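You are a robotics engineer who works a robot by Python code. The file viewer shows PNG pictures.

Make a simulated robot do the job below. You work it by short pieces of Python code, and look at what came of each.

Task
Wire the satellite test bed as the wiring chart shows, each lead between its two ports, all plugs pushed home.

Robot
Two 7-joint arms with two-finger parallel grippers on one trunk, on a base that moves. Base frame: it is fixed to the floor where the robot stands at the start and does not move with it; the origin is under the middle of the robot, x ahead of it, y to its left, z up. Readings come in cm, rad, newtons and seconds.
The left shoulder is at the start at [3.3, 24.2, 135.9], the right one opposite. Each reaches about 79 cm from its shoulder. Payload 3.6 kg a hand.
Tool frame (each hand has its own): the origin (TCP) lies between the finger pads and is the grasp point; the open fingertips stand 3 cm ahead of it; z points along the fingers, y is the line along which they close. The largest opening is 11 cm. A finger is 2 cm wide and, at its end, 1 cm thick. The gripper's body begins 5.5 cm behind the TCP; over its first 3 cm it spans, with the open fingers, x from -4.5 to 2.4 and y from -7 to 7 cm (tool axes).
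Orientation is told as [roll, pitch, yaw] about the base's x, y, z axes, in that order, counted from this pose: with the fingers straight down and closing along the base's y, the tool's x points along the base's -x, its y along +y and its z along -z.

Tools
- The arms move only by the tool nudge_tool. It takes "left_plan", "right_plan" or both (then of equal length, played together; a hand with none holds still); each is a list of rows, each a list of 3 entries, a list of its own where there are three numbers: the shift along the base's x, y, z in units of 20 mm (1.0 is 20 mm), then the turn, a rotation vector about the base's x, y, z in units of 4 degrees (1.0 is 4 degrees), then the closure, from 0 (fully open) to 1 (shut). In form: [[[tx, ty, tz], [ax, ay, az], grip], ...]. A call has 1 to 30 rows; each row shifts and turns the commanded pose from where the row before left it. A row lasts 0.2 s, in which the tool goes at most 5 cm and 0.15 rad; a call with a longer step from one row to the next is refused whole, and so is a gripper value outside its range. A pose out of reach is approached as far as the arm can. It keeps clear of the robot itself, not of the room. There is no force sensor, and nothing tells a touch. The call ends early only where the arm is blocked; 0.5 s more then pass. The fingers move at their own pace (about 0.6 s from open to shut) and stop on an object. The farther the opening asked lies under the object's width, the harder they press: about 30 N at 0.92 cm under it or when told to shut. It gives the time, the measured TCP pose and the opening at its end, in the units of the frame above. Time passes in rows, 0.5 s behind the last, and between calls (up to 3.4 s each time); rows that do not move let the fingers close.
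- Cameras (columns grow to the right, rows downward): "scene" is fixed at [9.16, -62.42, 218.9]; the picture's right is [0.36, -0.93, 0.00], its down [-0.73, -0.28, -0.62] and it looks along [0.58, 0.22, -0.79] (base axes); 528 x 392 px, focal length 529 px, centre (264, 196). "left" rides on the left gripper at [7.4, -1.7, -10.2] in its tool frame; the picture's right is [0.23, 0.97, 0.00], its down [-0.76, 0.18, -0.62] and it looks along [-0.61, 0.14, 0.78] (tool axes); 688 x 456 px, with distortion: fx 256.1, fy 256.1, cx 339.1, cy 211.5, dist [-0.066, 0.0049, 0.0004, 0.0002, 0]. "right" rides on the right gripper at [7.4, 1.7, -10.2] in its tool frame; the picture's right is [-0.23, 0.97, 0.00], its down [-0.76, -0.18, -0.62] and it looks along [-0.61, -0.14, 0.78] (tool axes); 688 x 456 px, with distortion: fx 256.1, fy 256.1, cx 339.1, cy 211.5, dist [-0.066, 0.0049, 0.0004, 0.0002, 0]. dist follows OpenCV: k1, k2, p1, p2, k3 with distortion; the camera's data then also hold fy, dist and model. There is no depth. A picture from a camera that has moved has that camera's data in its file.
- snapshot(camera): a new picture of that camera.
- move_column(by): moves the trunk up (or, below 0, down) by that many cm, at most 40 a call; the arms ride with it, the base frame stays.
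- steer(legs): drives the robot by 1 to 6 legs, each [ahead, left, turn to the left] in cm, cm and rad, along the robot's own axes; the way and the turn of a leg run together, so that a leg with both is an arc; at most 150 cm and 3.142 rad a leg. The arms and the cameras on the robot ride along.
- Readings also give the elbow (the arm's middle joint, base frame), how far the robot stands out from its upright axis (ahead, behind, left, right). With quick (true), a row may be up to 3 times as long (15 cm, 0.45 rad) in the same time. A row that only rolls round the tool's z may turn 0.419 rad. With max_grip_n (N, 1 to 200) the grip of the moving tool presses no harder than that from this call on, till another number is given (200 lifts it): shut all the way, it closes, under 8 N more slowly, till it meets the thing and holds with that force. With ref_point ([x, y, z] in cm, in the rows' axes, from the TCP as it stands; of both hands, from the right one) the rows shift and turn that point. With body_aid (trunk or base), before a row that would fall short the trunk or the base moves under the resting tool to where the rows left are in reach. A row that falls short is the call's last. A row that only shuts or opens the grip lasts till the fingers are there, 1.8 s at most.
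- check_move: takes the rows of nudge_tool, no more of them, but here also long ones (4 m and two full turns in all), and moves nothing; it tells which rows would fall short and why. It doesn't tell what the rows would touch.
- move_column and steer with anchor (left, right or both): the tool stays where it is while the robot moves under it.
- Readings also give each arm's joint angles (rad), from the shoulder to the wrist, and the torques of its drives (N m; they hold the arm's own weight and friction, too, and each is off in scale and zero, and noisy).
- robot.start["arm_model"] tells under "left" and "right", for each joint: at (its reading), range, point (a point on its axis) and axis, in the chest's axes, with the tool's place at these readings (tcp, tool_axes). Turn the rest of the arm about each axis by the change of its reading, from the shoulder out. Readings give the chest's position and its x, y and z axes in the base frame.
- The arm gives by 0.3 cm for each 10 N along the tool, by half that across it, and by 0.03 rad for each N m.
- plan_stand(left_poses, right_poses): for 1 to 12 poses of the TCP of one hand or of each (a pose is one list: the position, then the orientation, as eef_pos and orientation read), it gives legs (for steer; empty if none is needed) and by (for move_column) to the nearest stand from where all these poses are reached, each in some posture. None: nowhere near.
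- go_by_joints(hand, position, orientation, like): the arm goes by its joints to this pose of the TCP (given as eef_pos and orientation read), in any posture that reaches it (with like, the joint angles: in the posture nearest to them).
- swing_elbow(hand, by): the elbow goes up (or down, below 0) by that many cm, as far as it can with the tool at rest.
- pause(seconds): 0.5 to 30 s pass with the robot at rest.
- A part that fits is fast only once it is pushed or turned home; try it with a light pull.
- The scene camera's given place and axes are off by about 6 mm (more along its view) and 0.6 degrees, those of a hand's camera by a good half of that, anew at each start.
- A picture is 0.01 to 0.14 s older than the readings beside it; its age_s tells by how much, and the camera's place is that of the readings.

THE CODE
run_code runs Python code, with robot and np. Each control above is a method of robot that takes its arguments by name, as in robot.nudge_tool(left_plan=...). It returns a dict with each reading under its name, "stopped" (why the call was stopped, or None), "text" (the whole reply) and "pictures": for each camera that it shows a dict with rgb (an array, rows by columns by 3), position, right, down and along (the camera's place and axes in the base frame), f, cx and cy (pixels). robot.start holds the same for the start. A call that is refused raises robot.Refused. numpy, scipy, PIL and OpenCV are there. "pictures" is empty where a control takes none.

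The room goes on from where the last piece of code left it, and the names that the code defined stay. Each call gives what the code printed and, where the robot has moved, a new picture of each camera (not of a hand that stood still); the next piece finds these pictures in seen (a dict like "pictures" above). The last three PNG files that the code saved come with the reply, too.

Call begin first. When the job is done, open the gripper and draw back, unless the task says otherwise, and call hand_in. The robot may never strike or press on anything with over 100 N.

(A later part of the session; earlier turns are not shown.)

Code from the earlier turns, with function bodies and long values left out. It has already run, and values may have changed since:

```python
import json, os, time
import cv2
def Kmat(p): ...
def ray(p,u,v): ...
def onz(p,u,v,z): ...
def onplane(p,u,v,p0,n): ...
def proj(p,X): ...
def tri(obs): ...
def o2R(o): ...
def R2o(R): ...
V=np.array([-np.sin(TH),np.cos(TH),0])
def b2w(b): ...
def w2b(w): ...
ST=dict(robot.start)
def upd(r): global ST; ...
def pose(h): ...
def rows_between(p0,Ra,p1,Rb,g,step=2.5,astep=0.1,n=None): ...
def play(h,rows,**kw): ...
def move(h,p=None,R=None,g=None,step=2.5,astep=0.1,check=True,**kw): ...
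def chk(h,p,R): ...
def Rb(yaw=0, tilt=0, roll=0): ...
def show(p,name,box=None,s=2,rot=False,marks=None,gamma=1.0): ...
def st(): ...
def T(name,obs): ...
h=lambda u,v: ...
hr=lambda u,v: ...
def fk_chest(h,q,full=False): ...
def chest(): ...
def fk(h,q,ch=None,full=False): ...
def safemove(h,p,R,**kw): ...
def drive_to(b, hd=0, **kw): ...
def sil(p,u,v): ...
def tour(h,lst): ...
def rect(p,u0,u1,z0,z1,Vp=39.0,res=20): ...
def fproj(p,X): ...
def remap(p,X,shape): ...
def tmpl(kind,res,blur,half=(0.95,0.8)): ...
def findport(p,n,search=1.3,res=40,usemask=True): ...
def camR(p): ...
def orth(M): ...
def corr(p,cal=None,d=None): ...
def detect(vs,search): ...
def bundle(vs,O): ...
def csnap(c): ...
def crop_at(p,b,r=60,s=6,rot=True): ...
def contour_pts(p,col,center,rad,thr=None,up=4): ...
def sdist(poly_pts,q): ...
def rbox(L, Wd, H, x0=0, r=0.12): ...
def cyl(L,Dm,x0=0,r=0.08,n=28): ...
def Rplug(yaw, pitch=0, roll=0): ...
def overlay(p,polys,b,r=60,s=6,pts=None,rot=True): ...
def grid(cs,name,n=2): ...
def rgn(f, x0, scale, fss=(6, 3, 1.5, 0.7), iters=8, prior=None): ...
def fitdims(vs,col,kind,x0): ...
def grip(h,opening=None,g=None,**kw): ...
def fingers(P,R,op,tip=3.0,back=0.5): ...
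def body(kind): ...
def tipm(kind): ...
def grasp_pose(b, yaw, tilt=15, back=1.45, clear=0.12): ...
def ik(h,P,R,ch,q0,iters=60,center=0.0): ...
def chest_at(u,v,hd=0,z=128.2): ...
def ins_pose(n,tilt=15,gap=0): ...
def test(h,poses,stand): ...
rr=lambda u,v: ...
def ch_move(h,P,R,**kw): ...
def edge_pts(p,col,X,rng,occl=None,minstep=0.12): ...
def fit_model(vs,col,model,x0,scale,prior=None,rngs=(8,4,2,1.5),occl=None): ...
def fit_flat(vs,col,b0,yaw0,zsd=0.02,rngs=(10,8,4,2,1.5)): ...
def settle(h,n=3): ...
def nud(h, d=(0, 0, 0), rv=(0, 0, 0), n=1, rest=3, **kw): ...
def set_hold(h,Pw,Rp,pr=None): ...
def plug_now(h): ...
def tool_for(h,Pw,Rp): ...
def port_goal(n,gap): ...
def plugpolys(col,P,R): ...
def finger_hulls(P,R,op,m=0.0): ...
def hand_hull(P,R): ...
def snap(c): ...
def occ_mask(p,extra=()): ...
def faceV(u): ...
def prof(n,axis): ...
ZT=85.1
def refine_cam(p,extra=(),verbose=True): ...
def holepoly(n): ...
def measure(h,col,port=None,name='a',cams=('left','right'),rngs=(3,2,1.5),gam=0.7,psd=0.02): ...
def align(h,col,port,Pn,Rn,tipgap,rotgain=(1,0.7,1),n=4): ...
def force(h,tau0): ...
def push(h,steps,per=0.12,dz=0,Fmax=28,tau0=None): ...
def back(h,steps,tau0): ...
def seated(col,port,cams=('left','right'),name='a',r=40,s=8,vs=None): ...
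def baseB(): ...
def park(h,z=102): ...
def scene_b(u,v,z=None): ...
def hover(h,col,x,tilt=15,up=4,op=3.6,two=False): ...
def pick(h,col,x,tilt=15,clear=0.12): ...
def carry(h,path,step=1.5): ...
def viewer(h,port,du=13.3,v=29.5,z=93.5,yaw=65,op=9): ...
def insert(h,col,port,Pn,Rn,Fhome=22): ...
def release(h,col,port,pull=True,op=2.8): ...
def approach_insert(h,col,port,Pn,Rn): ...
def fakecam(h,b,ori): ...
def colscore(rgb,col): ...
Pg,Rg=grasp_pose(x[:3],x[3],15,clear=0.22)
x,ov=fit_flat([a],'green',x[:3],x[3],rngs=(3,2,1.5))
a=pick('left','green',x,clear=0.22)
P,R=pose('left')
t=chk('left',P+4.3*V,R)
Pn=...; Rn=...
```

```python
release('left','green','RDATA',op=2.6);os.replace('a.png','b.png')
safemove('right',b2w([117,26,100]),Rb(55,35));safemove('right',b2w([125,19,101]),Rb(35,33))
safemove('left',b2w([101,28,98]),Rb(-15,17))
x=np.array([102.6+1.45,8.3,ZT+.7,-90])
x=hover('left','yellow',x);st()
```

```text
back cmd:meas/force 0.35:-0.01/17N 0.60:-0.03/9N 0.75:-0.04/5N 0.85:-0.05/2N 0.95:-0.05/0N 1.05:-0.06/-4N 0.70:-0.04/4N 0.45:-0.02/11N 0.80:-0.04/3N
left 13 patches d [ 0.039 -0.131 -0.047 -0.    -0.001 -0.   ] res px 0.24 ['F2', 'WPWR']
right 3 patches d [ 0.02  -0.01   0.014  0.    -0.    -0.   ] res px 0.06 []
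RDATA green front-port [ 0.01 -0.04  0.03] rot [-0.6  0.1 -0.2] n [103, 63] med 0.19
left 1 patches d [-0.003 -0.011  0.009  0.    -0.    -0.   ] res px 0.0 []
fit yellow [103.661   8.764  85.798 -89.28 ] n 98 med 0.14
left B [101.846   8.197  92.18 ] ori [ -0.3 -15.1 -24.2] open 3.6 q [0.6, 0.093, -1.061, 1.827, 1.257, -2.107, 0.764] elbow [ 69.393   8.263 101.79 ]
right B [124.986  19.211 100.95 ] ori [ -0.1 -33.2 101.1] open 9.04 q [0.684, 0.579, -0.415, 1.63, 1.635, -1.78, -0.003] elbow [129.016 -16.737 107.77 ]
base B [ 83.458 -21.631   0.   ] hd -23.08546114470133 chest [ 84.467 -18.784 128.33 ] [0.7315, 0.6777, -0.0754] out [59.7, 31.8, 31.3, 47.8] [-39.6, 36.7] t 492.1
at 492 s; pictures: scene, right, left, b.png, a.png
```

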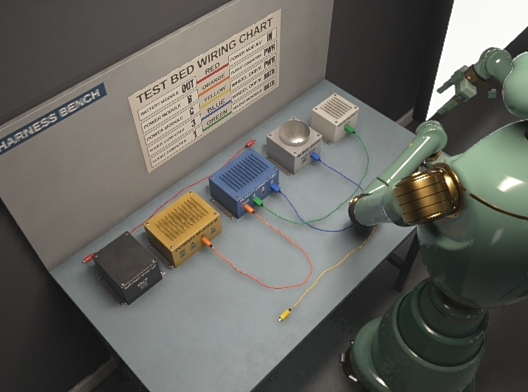

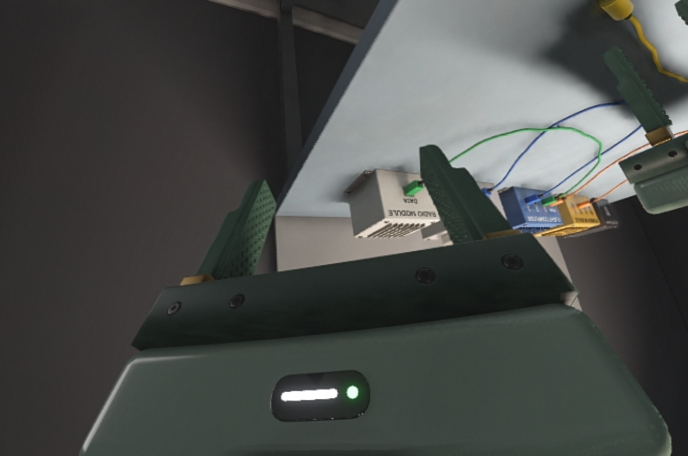

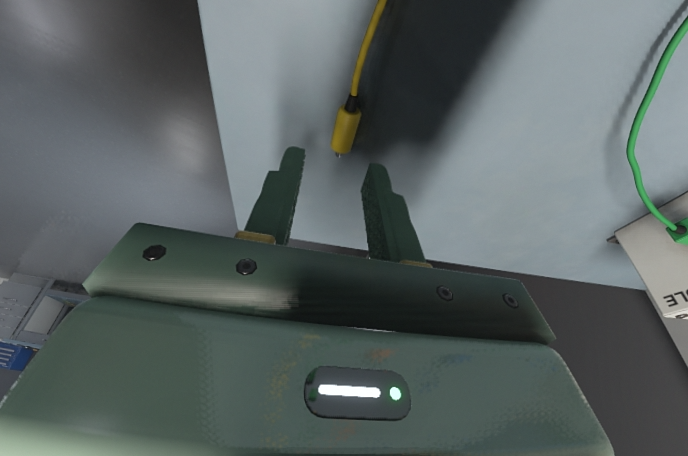

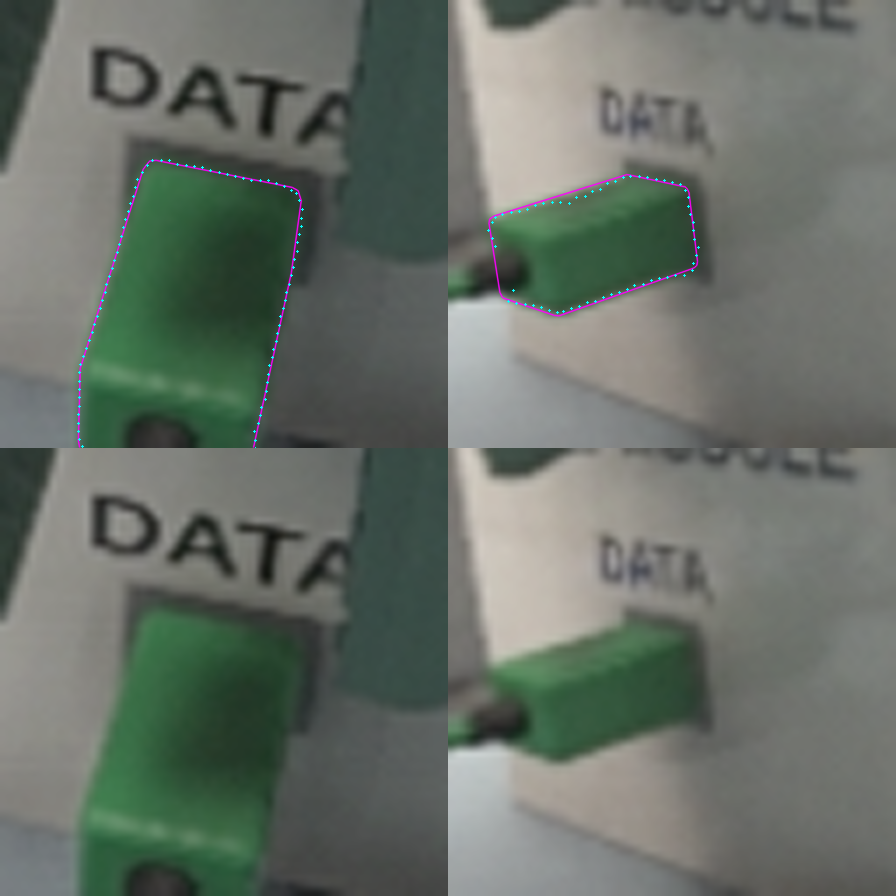

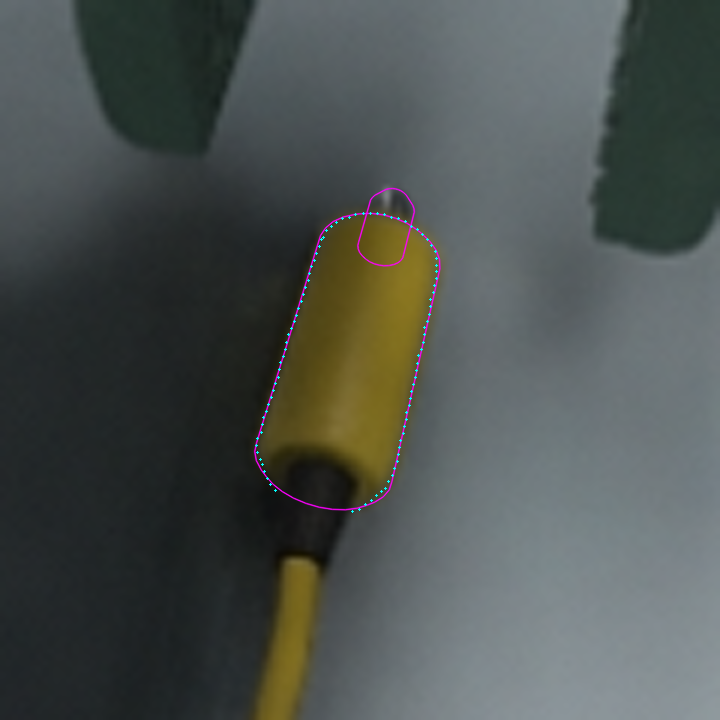

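```python
test('left',[ins_pose('WPWR',gap=5),ins_pose('WPWR')],(83.4,-21.6,-23));test('right',[(b2w([93.2,29.5,94.5]),Rb(65,35))],(83.4,-21.6,-23))
a=pick('left','yellow',x,clear=0.1)
nud('left',[0,0,5],n=4,rest=0)
ok=carry('left',[([101,19,94],-62),([92,29,94],-30),([83,33,93],-5),([79.9,35,91],0)])
if ok:
    safemove('left',*tool_for('left',*port_goal('WPWR',2.8)),step=1);settle('left')
    viewer('right','WPWR',z=95);st()
    Pn,Rn,vs=measure('left','yellow','WPWR',psd=0.02)
```

```text
left (83.4, -21.6, -23) [(0.0, 0.77, 1.74, 106.0), (0.0, 0.91, 1.53, 107.0)]
right (83.4, -21.6, -23) [(0.0, 0.42, 1.05, 113.0)]
err [-0.15  0.16 -0.02] opening 1.35
left B [79.952 34.704 91.55 ] ori [ -0.1 -15.1  65.8] open 1.35 q [0.572, 0.463, -0.552, 1.67, 1.15, -2.093, 1.632] elbow [ 57.505  11.804 104.23 ]
right B [93.355 29.407 94.98 ] ori [ -0.1 -35.  130.9] open 9.04 q [0.864, -0.122, -0.756, 1.087, 1.353, -1.58, -0.351] elbow [111.212  -2.662 108.2  ]
base B [ 83.458 -21.631   0.   ] hd -23.08546114470133 chest [ 84.442 -18.752 128.22 ] [0.7315, 0.6777, -0.0757] out [56.7, 31.8, 44.3, 30.1] [-39.6, 36.7] t 510.1
left 13 patches d [ 0.07  -0.13  -0.027  0.     0.002 -0.001] res px 0.37 ['F2', 'WPWR']
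right 10 patches d [-0.028 -0.035  0.036  0.001  0.001 -0.001] res px 0.13 ['WPWR']
shift [0.063 0.219 0.066] rot [-0.   0.3 -0.1] n [63, 23] med 0.16 | roll,pitch(down),yaw err [-0.1  0.3 -0.4]
front-port [ 0.053 -2.421  0.16 ]  tip-port [ 0.057 -1.571  0.156]
at 510 s; pictures: scene, right, left, a.png
```

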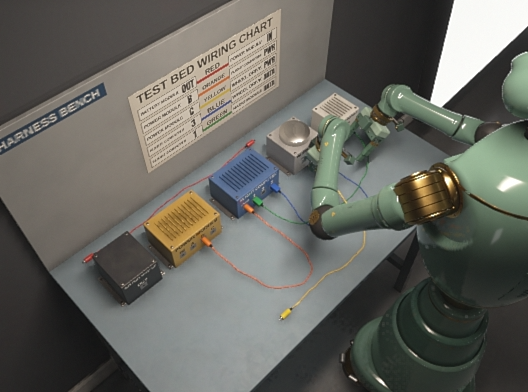

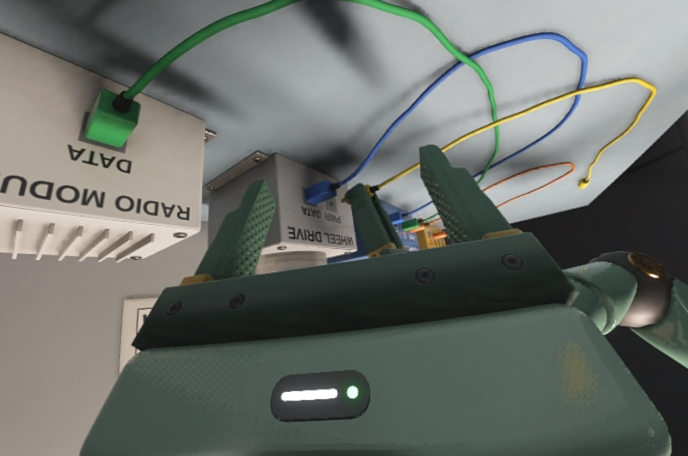

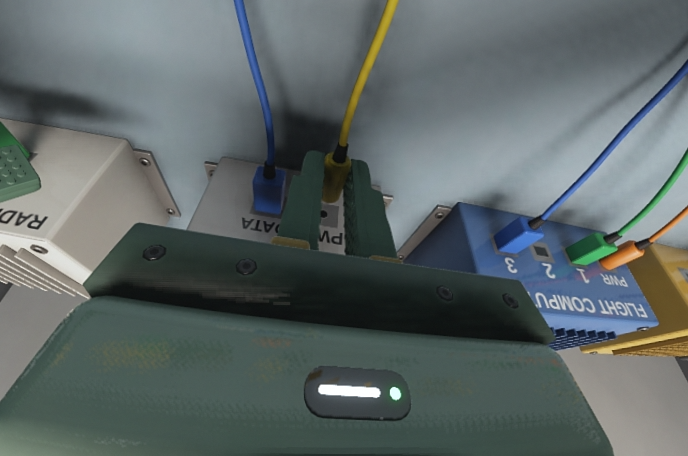

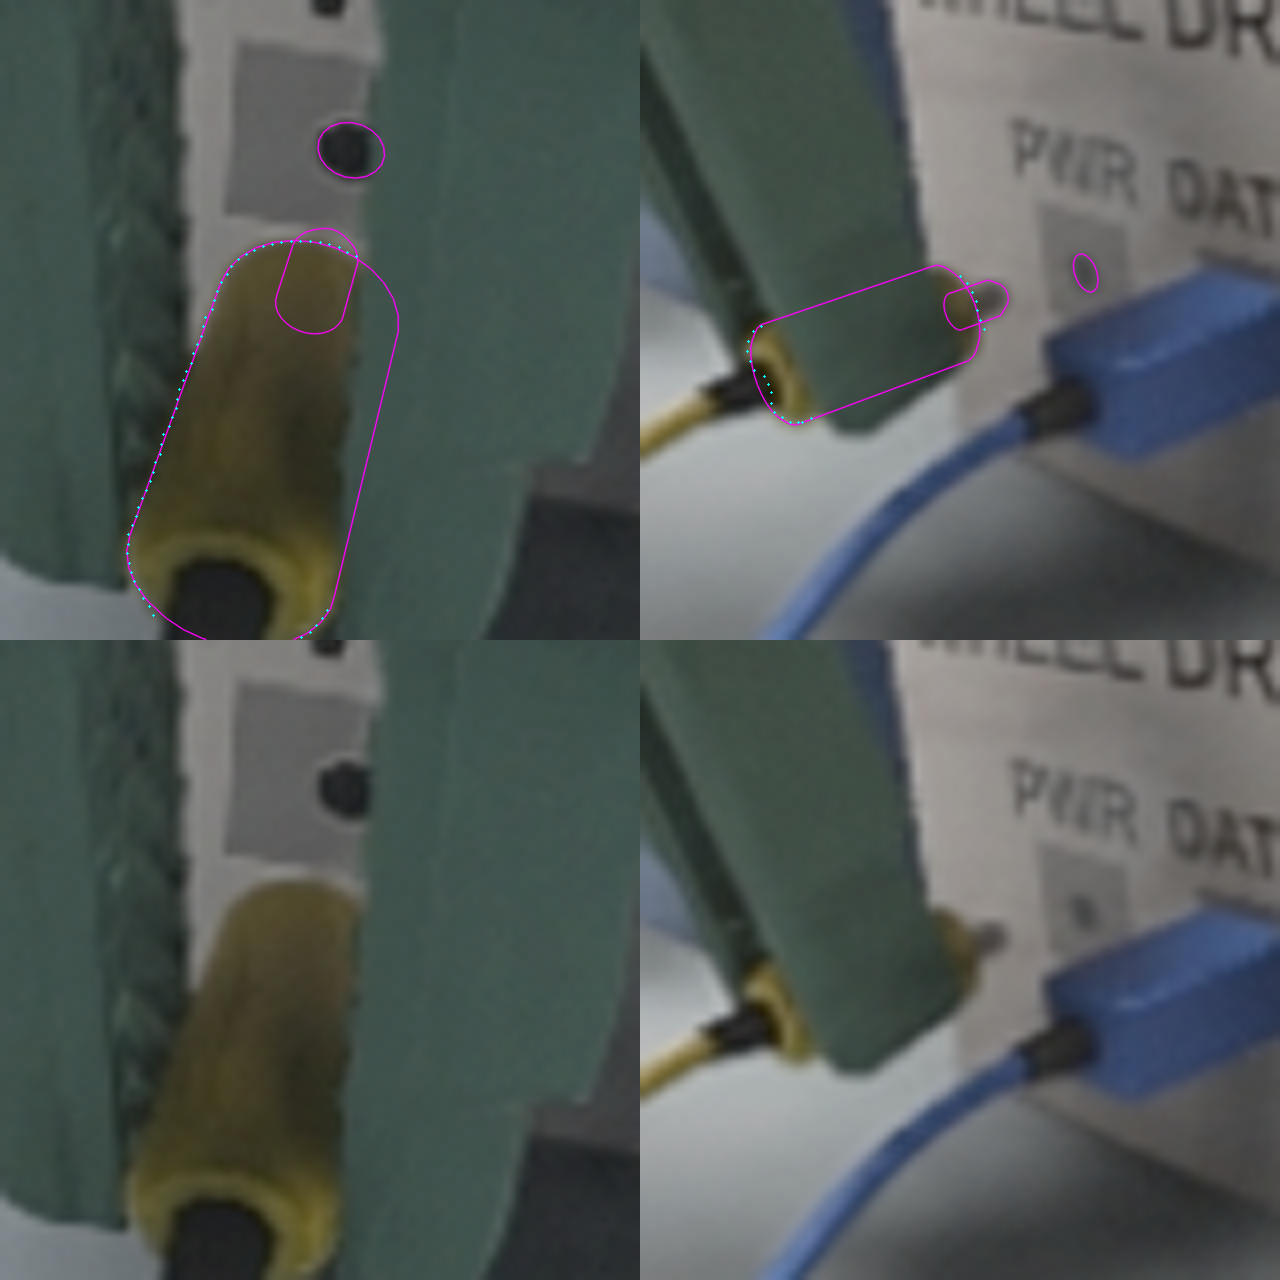

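```python
Pn,Rn,vs=approach_insert('left','yellow','WPWR',Pn,Rn);os.remove('b.png')
```

```text
moved [-0.032  1.165 -0.164] [ 0.  -0.1  0.4] reading moved [-0.013  1.012 -0.28 ]
left 13 patches d [-0.021 -0.1   -0.087 -0.001  0.    -0.   ] res px 0.24 ['F2']
right 8 patches d [-0.009 -0.036  0.045  0.001  0.001 -0.001] res px 0.13 []
shift [-0.017 -0.019 -0.032] rot [-0.  -0.1  0.1] n [66, 22] med 0.16 | roll,pitch(down),yaw err [-0.1  0.   0.1]
front-port [-0.015 -1.269 -0.03 ]  tip-port [-0.018 -0.419 -0.031]
depth cmd:meas/force -0.17:-0.08/0N 0.08:0.03/1N 0.33:0.18/4N 0.58:0.38/7N 0.83:0.45/10N 1.08:0.84/10N 1.23:1.12/11N 1.38:1.13/11N 1.53:1.14/15N 1.68:1.16/21N 1.83:1.18/24N | L 0.85 F [ 3. 24. -2.] side [-0.01  0.26]
left 13 patches d [ 0.024 -0.05   0.013  0.    -0.    -0.001] res px 0.34 ['F2']
right 6 patches d [ 0.065  0.046  0.005 -0.     0.002 -0.001] res px 0.12 []
shift [ 0.026 -0.226 -0.197] rot [-0.  -0.1  0.3] n [64, 19] med 0.24 | roll,pitch(down),yaw err [0.1 0.9 0.4]
front-port [-0.007  0.056 -0.013]  tip-port [-0.015  0.905 -0.027]
at 522 s; pictures: scene, left, a.png
```

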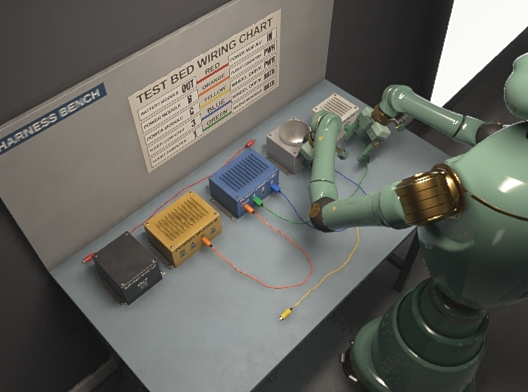

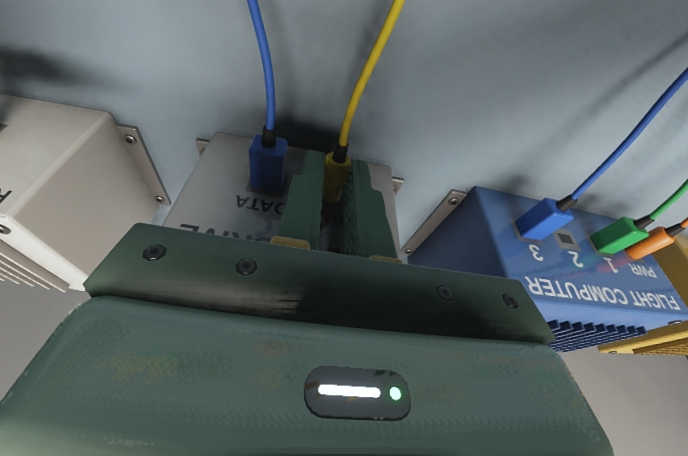

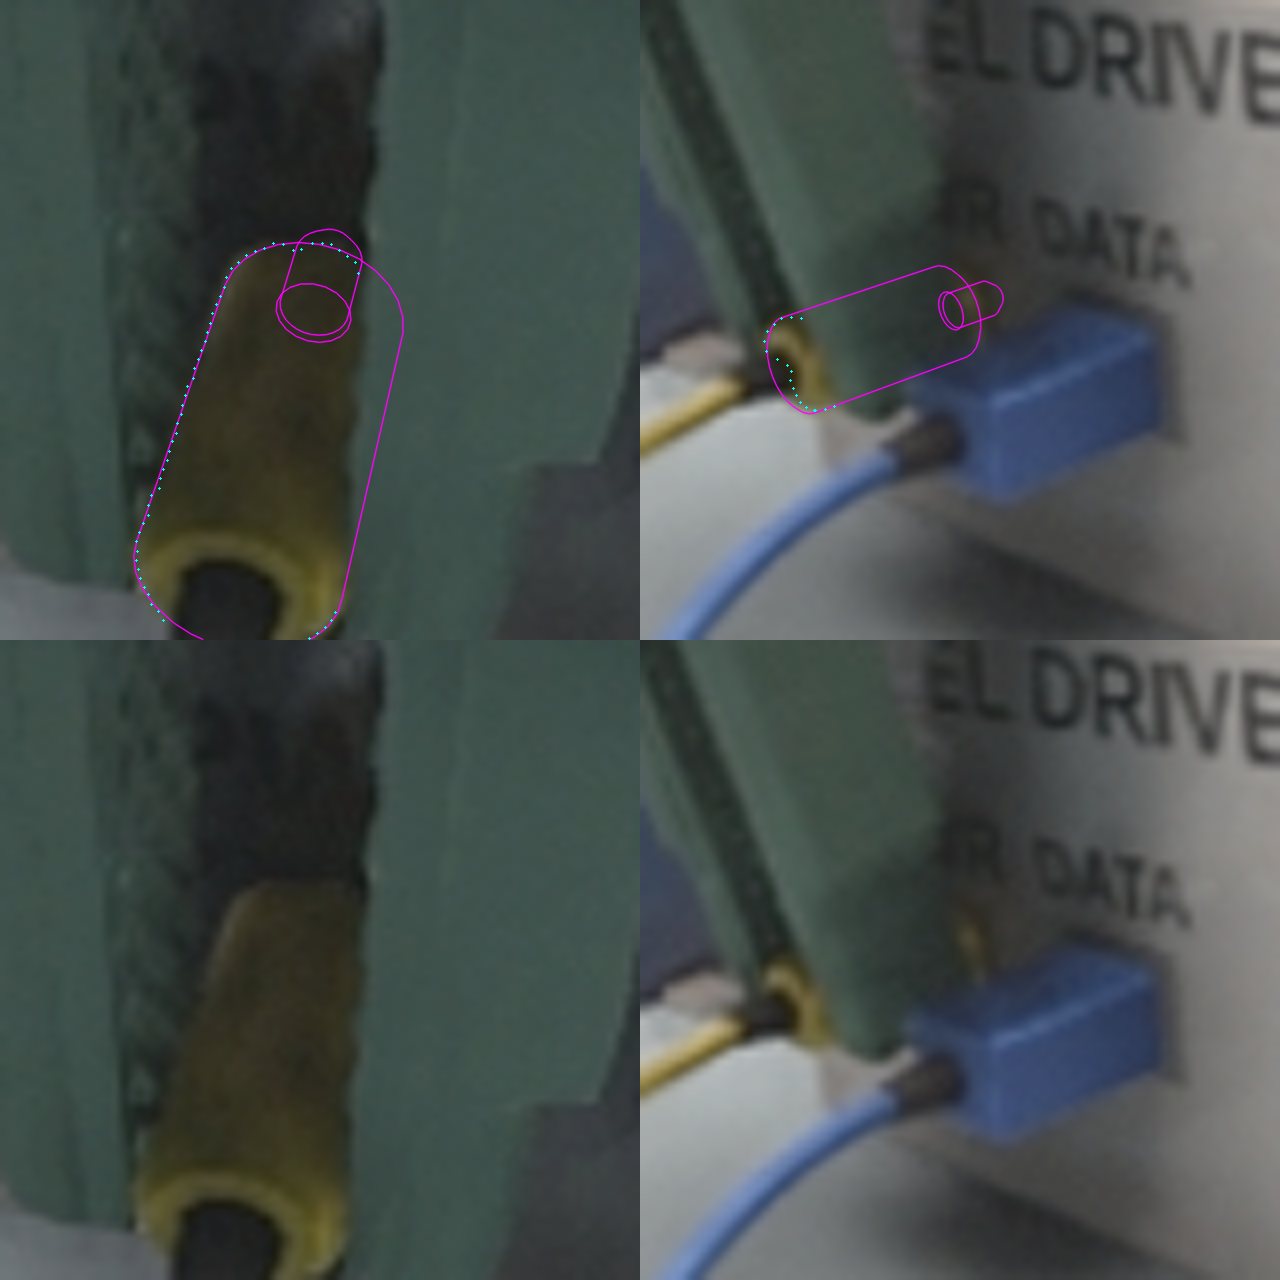

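```python
release('left','yellow','WPWR',op=2.3);os.replace('a.png','b.png')
safemove('right',b2w([97,26,101]),Rb(55,35));safemove('right',b2w([116,12,102]),Rb(0,32))
safemove('left',b2w([80,27,101]),Rb(-20,28))
drive_to([83.4,-21.6],0);drive_to([40,-22.5],0)
safemove('left',b2w([12,22,102]),Rb(-35,32))
c0=scene_b(286,313.5);print(c0)
x=np.array([c0[0]-1.45,c0[1],ZT+.7,90])
x=hover('right','yellow',x);st()
```

```text
back cmd:meas/force 0.35:-0.01/14N 0.60:-0.03/9N 0.75:-0.04/6N 0.85:-0.05/3N 0.95:-0.07/-2N 0.60:-0.05/6N 0.35:-0.03/12N 0.70:-0.04/5N
left 19 patches d [-0.     0.035  0.147 -0.     0.001 -0.001] res px 0.32 ['F2']
right 6 patches d [-0.116  0.02  -0.008 -0.001 -0.    -0.001] res px 0.14 []
WPWR yellow front-port [-0.02  0.08 -0.01] rot [-0.   0.3  0.6] n [89, 47] med 0.13
move err left [ 0.176 -0.373  0.1  ] 0.11
[38.013  7.207 85.8  ]
move err right [ 0.043  0.093 -0.287] 0.28
right 8 patches d [-0.042 -0.015  0.035  0.    -0.001 -0.001] res px 0.09 ['IN', 'A']
fit yellow [36.524  7.3   85.8   90.442] n 93 med 0.18
left B [ 11.91   22.088 102.12 ] ori [  0.  -31.8  31.1] open 2.33 q [0.325, 0.845, -0.237, 2.126, 1.497, -1.709, 0.529] elbow [ -7.638  -9.854 108.06 ]
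right B [38.938  7.161 92.42 ] ori [ -0.4 -14.6 155.7] open 3.58 q [0.51, 0.234, -1.03, 2.039, 1.414, -2.211, 0.459] elbow [ 68.268  -4.06  100.72 ]
base B [ 39.307 -23.095   0.   ] hd -0.45362823703381927 chest [ 39.481 -19.799 128.24 ] [0.4123, 0.9079, -0.0757] out [47.8, 32.4, 54.9, 35.9] [-39.6, 36.7] t 549.9
at 550 s; pictures: scene, right, left, b.png, a.png
```

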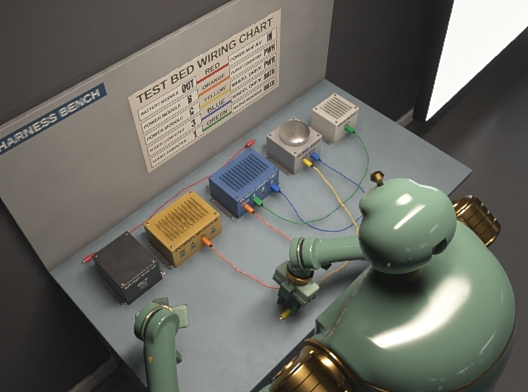

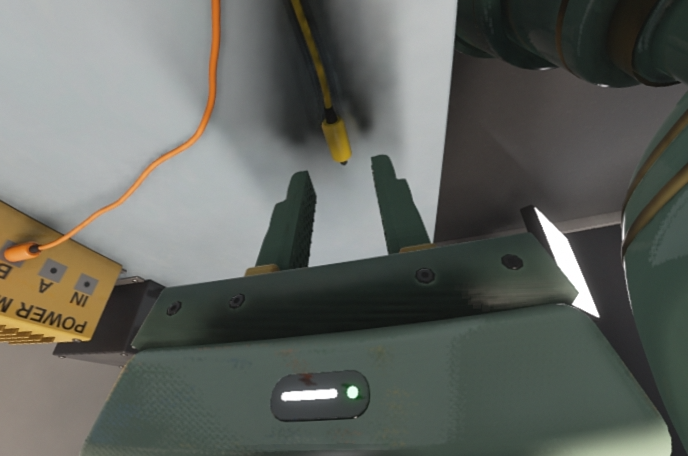

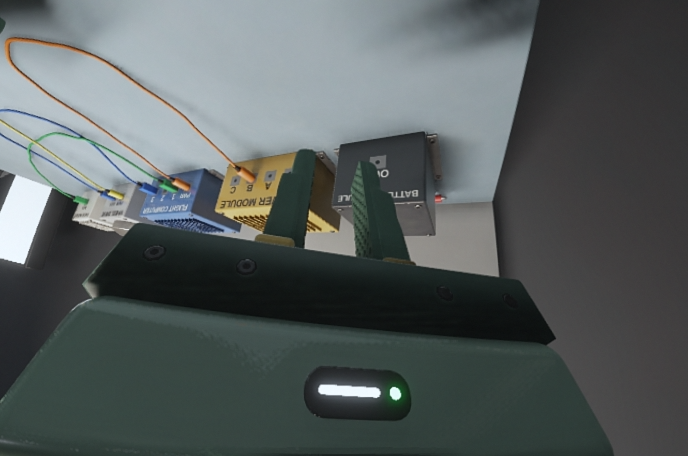

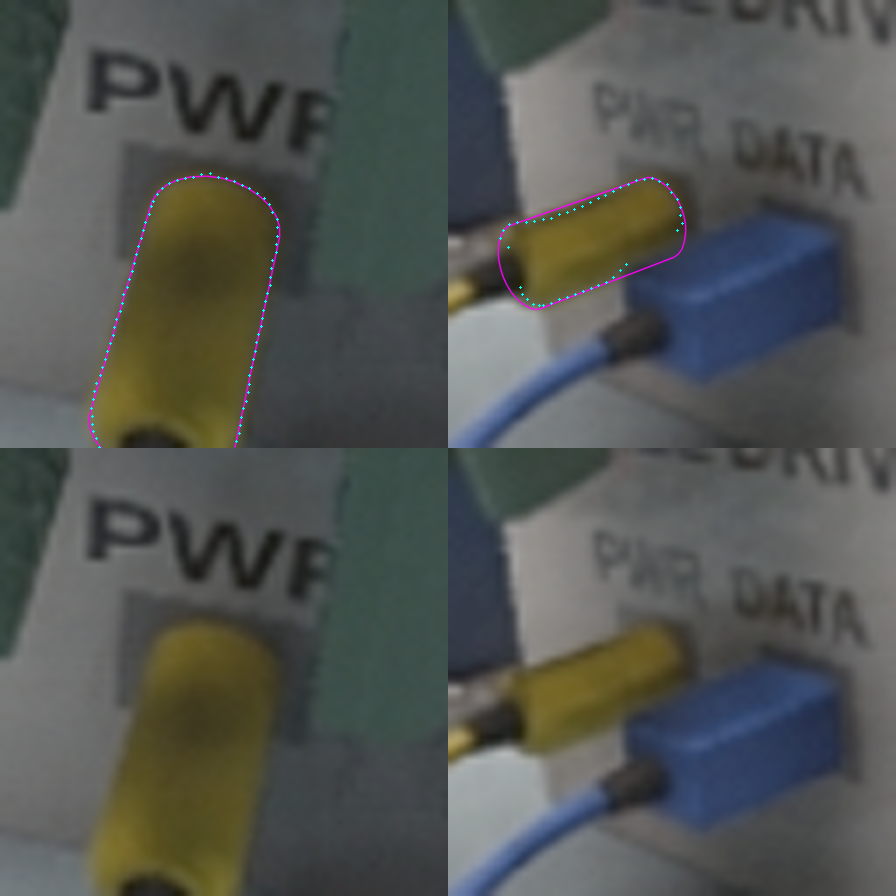

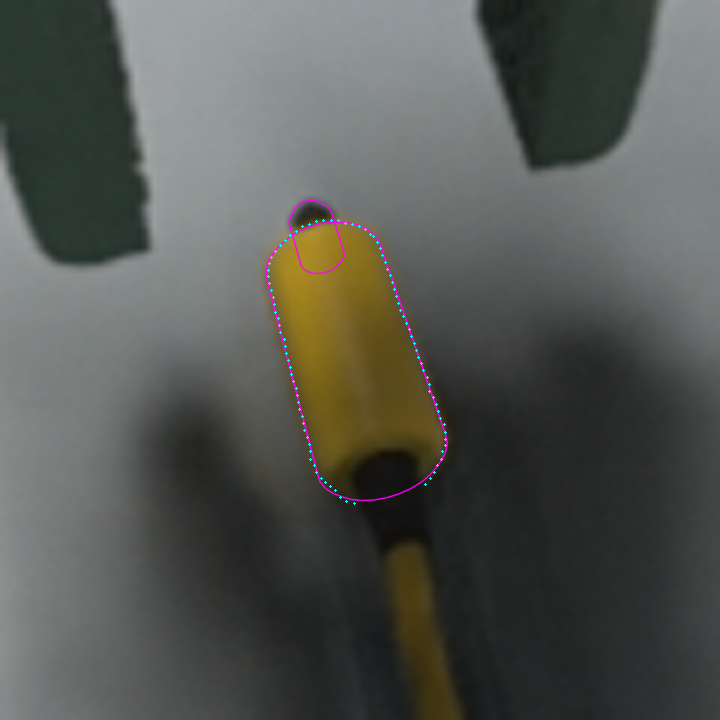

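```python
a=pick('right','yellow',x,clear=0.1)
nud('right',[0,0.5,7],n=5,rest=0)
ok=carry('right',[([39,16,97],65),([40.5,27,96],25),([40.5,34.5,91],0)])
if ok:
    safemove('right',*tool_for('right',*port_goal('C',2.8)),step=1);settle('right')
    viewer('left','C',z=94.5);st()
    Pn,Rn,vs=measure('right','yellow','C',psd=0.02)
```

```text
err [ 0.17 -0.07  0.05] opening 1.35
move err right [ 0.189 -0.295  0.127] 0.18
left B [27.038 29.611 94.51 ] ori [ -0.1 -35.2   0.7] open 9.0 q [0.602, 0.379, -0.499, 1.578, 1.428, -1.637, -0.134] elbow [  5.288  -0.827 103.96 ]
right B [40.608 34.34  91.67 ] ori [  0.2 -15.   66.2] open 1.34 q [0.96, -0.075, -0.885, 0.976, 0.974, -1.756, 1.288] elbow [ 59.13    6.605 109.99 ]
base B [ 39.307 -23.095   0.   ] hd -0.45362823703381927 chest [ 39.306 -20.02  128.3  ] [0.4123, 0.9079, -0.0755] out [59.8, 32.4, 41.8, 30.3] [-39.6, 36.7] t 566.2
left 12 patches d [-0.007 -0.066  0.018 -0.001  0.002 -0.   ] res px 0.18 ['OUT', 'A', 'C']
right 15 patches d [-0.036 -0.012 -0.007 -0.001 -0.     0.   ] res px 0.12 ['IN', 'A', 'F2']
shift [ 0.089  0.43  -0.463] rot [ 0.   0.1 -0.1] n [36, 36] med 0.29 | roll,pitch(down),yaw err [0.2 0.1 0. ]
front-port [ 0.09  -2.459 -0.295]  tip-port [ 0.088 -1.609 -0.297]
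at 566 s; pictures: scene, right, left, a.png
```

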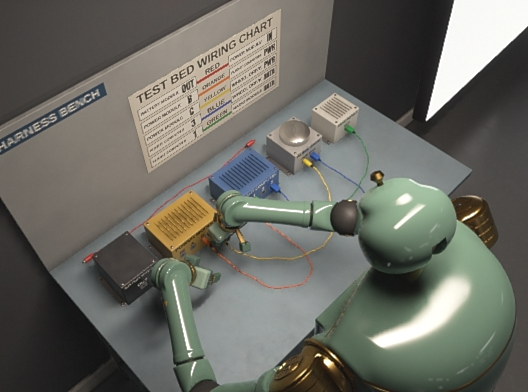

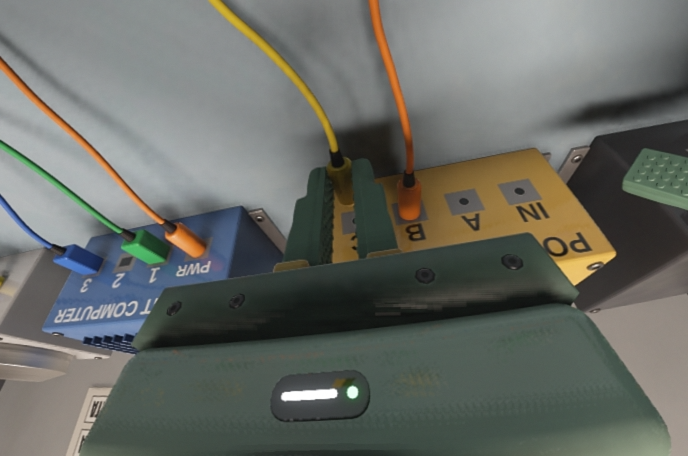

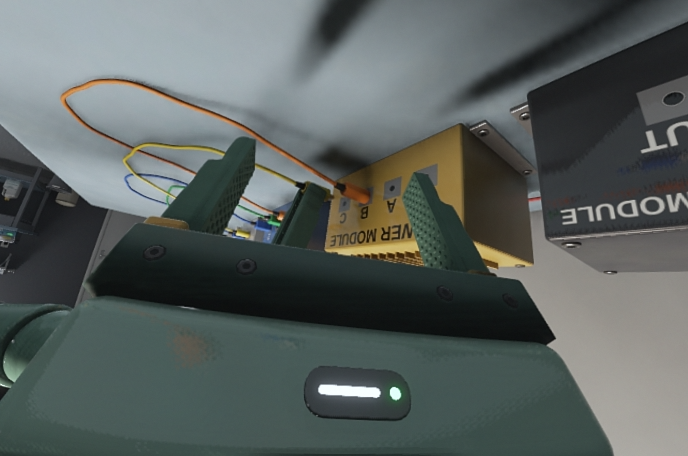

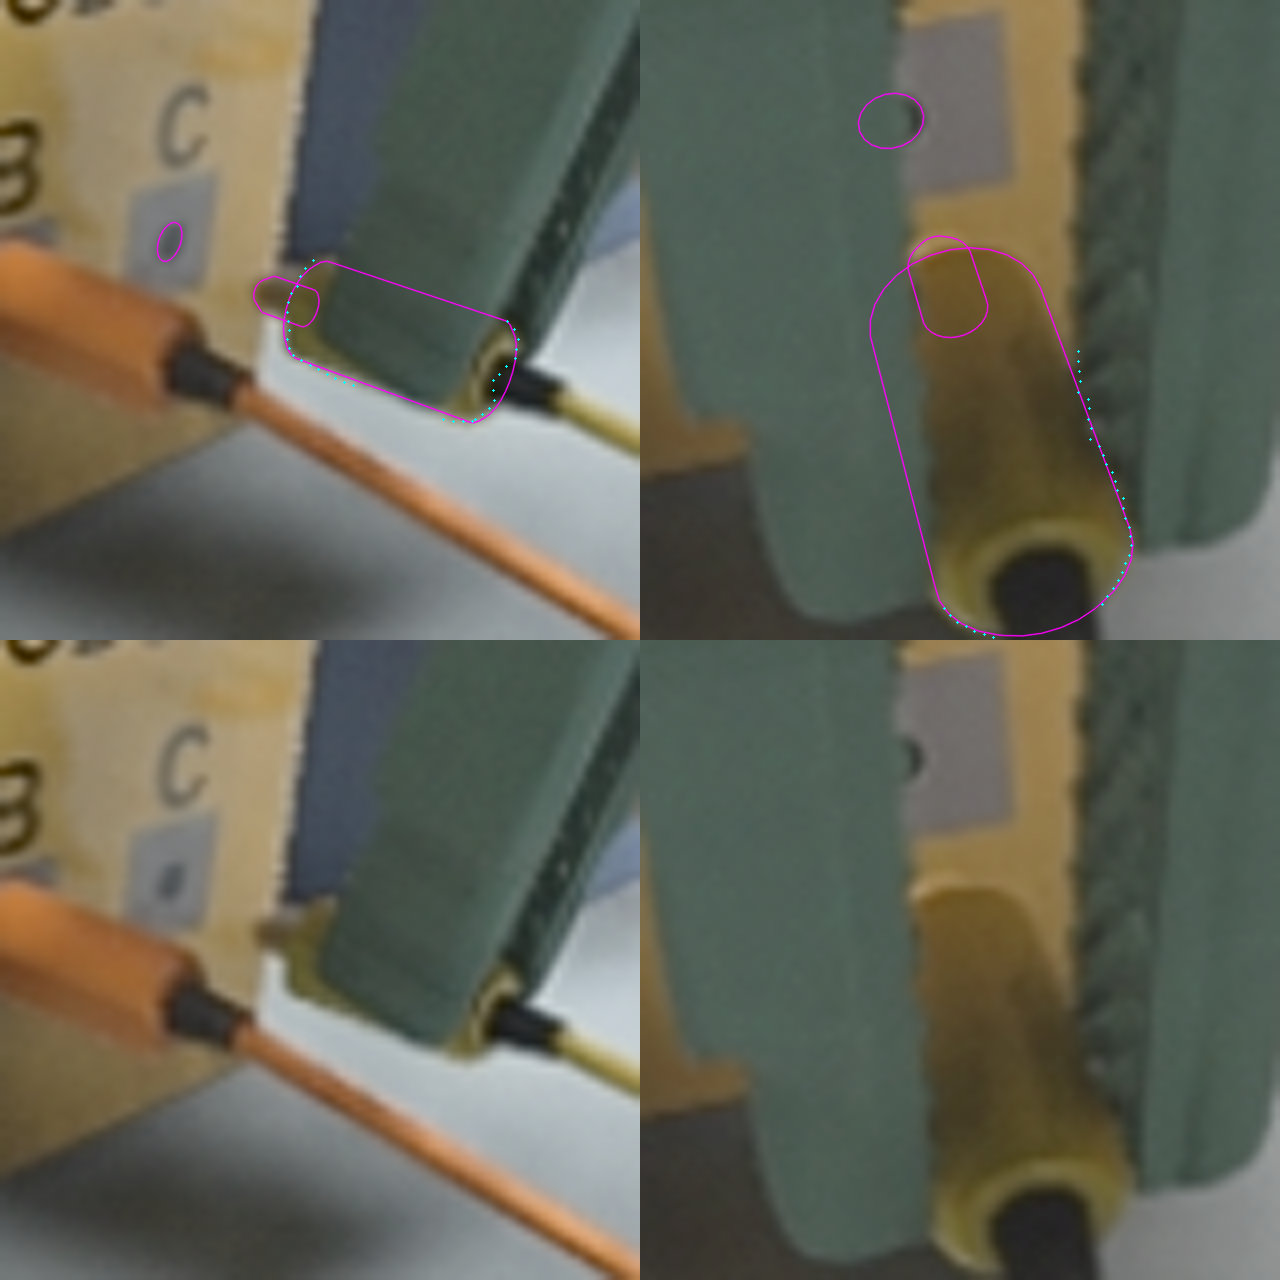

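```python
def own(p,box=(300,135,385,225),s=7):
    im=(255*(p['rgb']/255.)**0.6).astype(np.uint8)[box[1]:box[3],box[0]:box[2]];return np.ascontiguousarray(cv2.resize(im,None,fx=s,fy=s,interpolation=cv2.INTER_CUBIC)[::-1,::-1])
b=vs[1];upd(robot.pause(seconds=3));c=csnap('right')
grid([own(a),own(b),own(c)],'a',3);print(ST['right_opening'])
```

```text
1.34
at 569 s; pictures: scene, a.png
```

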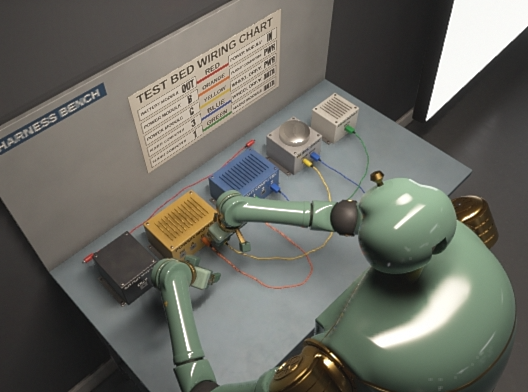

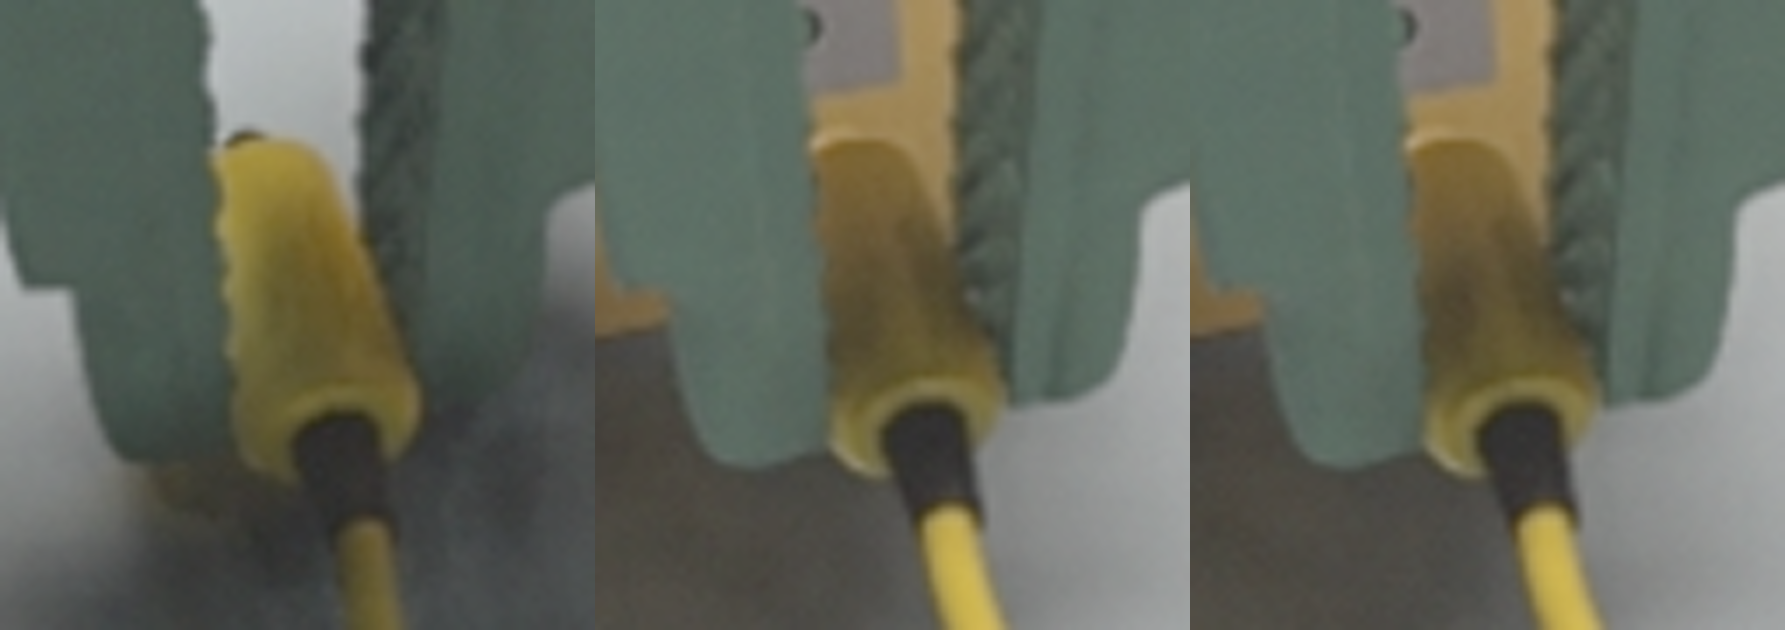

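```python
set_hold('right',Pn,Rn)
Pn,Rn,vs=measure('right','yellow','C',psd=0.03,name='b')
align('right','yellow','C',Pn,Rn,0.45,rotgain=(0,0.5,1))
Pn,Rn,vs=measure('right','yellow','C',psd=0.01);os.remove('b.png')
```

```text
left 12 patches d [-0.055  0.066  0.001 -0.001  0.002  0.001] res px 0.28 ['OUT', 'A', 'C']
right 15 patches d [-0.023 -0.017 -0.02  -0.001 -0.     0.   ] res px 0.15 ['IN', 'A', 'F2']
shift [ 0.002  0.025 -0.02 ] rot [-0.  -0.1 -0. ] n [35, 34] med 0.31 | roll,pitch(down),yaw err [ 0.2 -0.  -0. ]
front-port [ 0.092 -2.434 -0.315]  tip-port [ 0.09  -1.584 -0.315]
moved [-0.088  1.134  0.315] [-0.  0.  0.] reading moved [-0.1    1.159  0.34 ]
left 9 patches d [-0.045  0.077  0.004 -0.     0.002  0.   ] res px 0.13 ['OUT', 'A']
right 19 patches d [-0.067 -0.009 -0.119 -0.002  0.002  0.   ] res px 0.46 ['IN', 'A', 'F2']
shift [ 0.029  0.165 -0.023] rot [ 0.  -0.5 -0.1] n [35, 48] med 0.3 | roll,pitch(down),yaw err [ 0.2 -0.5 -0.1]
front-port [ 0.031 -1.135 -0.023]  tip-port [ 0.03  -0.285 -0.015]
at 571 s; pictures: scene, right, a.png
```

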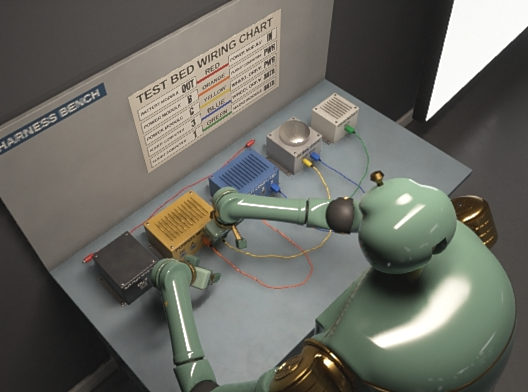

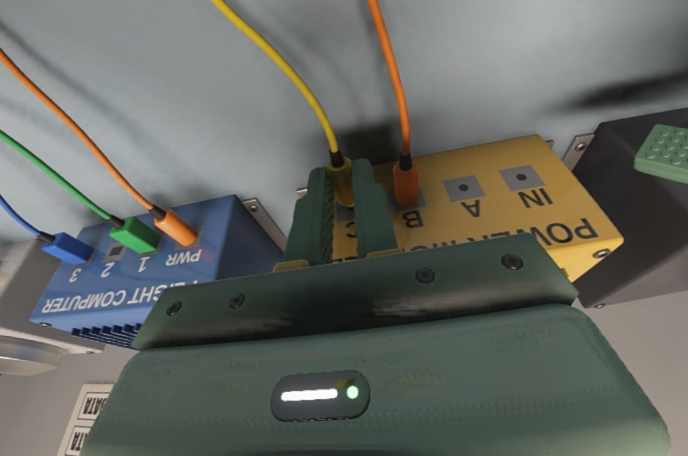

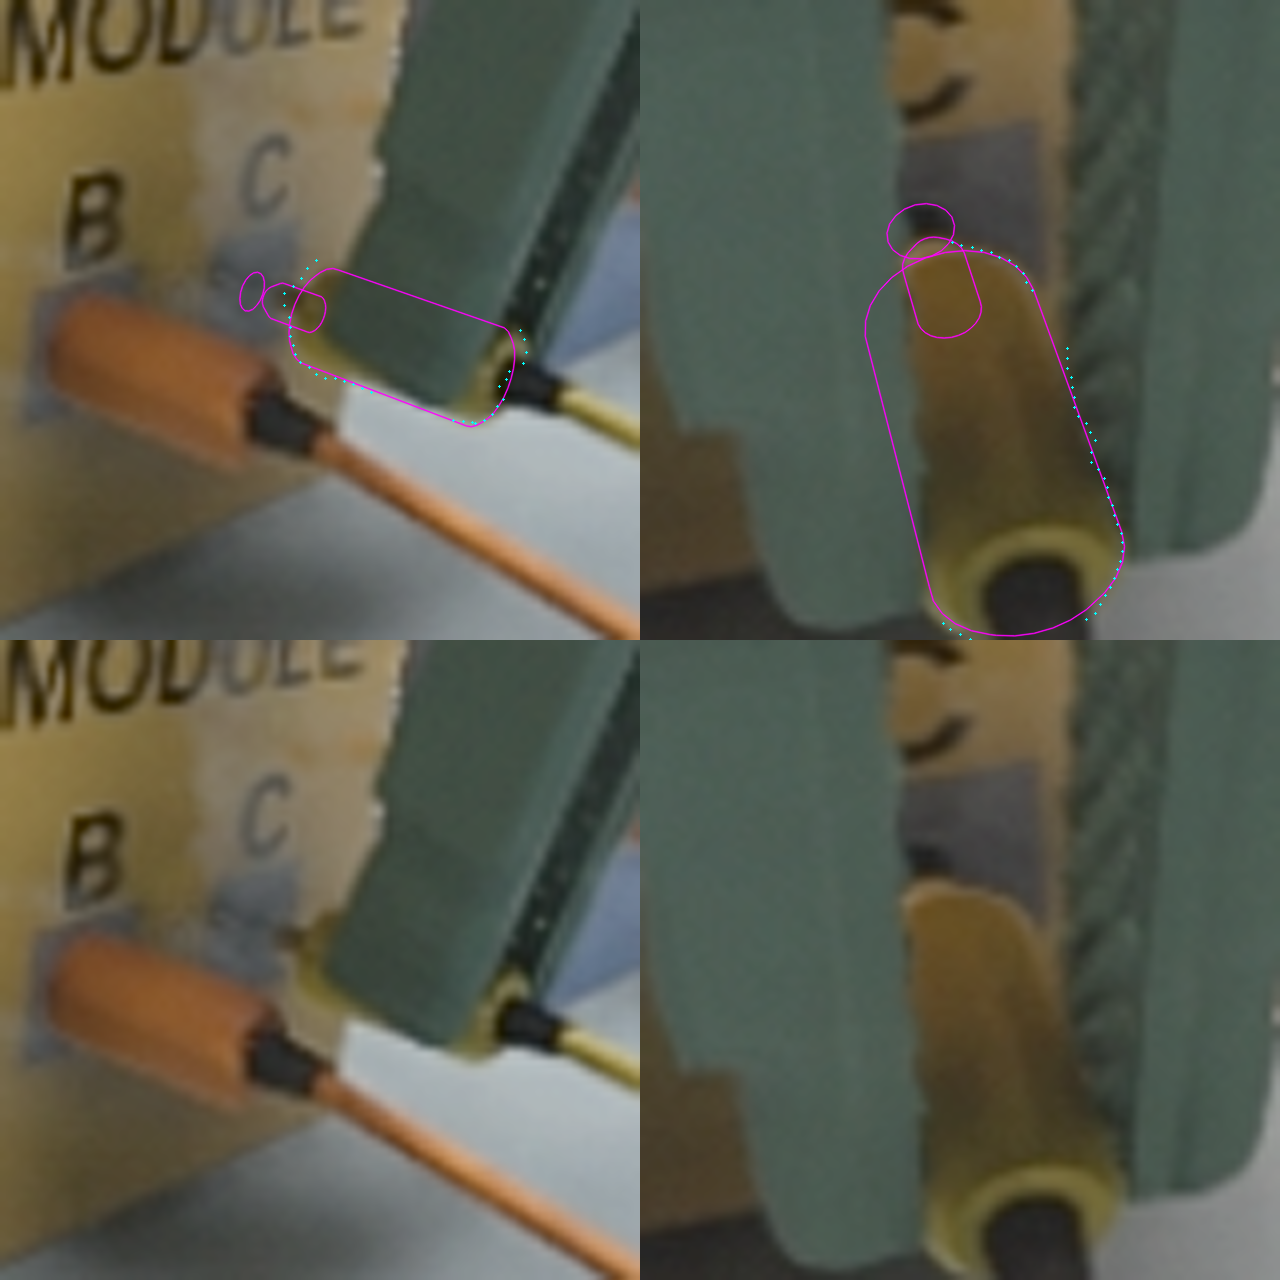

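```python
Pn,Rn,vs=insert('right','yellow','C',Pn,Rn);print(ST['right_opening'])
```

```text
depth cmd:meas/force -0.04:-0.05/-1N 0.21:0.13/1N 0.46:0.36/4N 0.71:0.39/6N 0.96:0.61/8N 1.11:0.70/11N 1.26:0.98/7N 1.41:1.20/8N 1.56:1.35/8N 1.71:1.44/6N 1.86:1.54/9N 2.01:1.69/10N | L 0.85 F [-1. 10.  4.] side [-0.02 -0.05]
left 9 patches d [-0.09  -0.032  0.087 -0.     0.001  0.001] res px 0.3 ['OUT', 'A']
right 19 patches d [-0.035 -0.096 -0.073 -0.002  0.     0.   ] res px 0.29 ['IN', 'A', 'F2']
shift [0.026 0.034 0.094] rot [0.  0.  0.1] n [4, 39] med 0.43 | roll,pitch(down),yaw err [ 0.2  0.1 -0.2]
front-port [ 0.042  0.839 -0.007]  tip-port [ 0.043  1.689 -0.008]
1.35
at 582 s; pictures: scene, right, a.png
```

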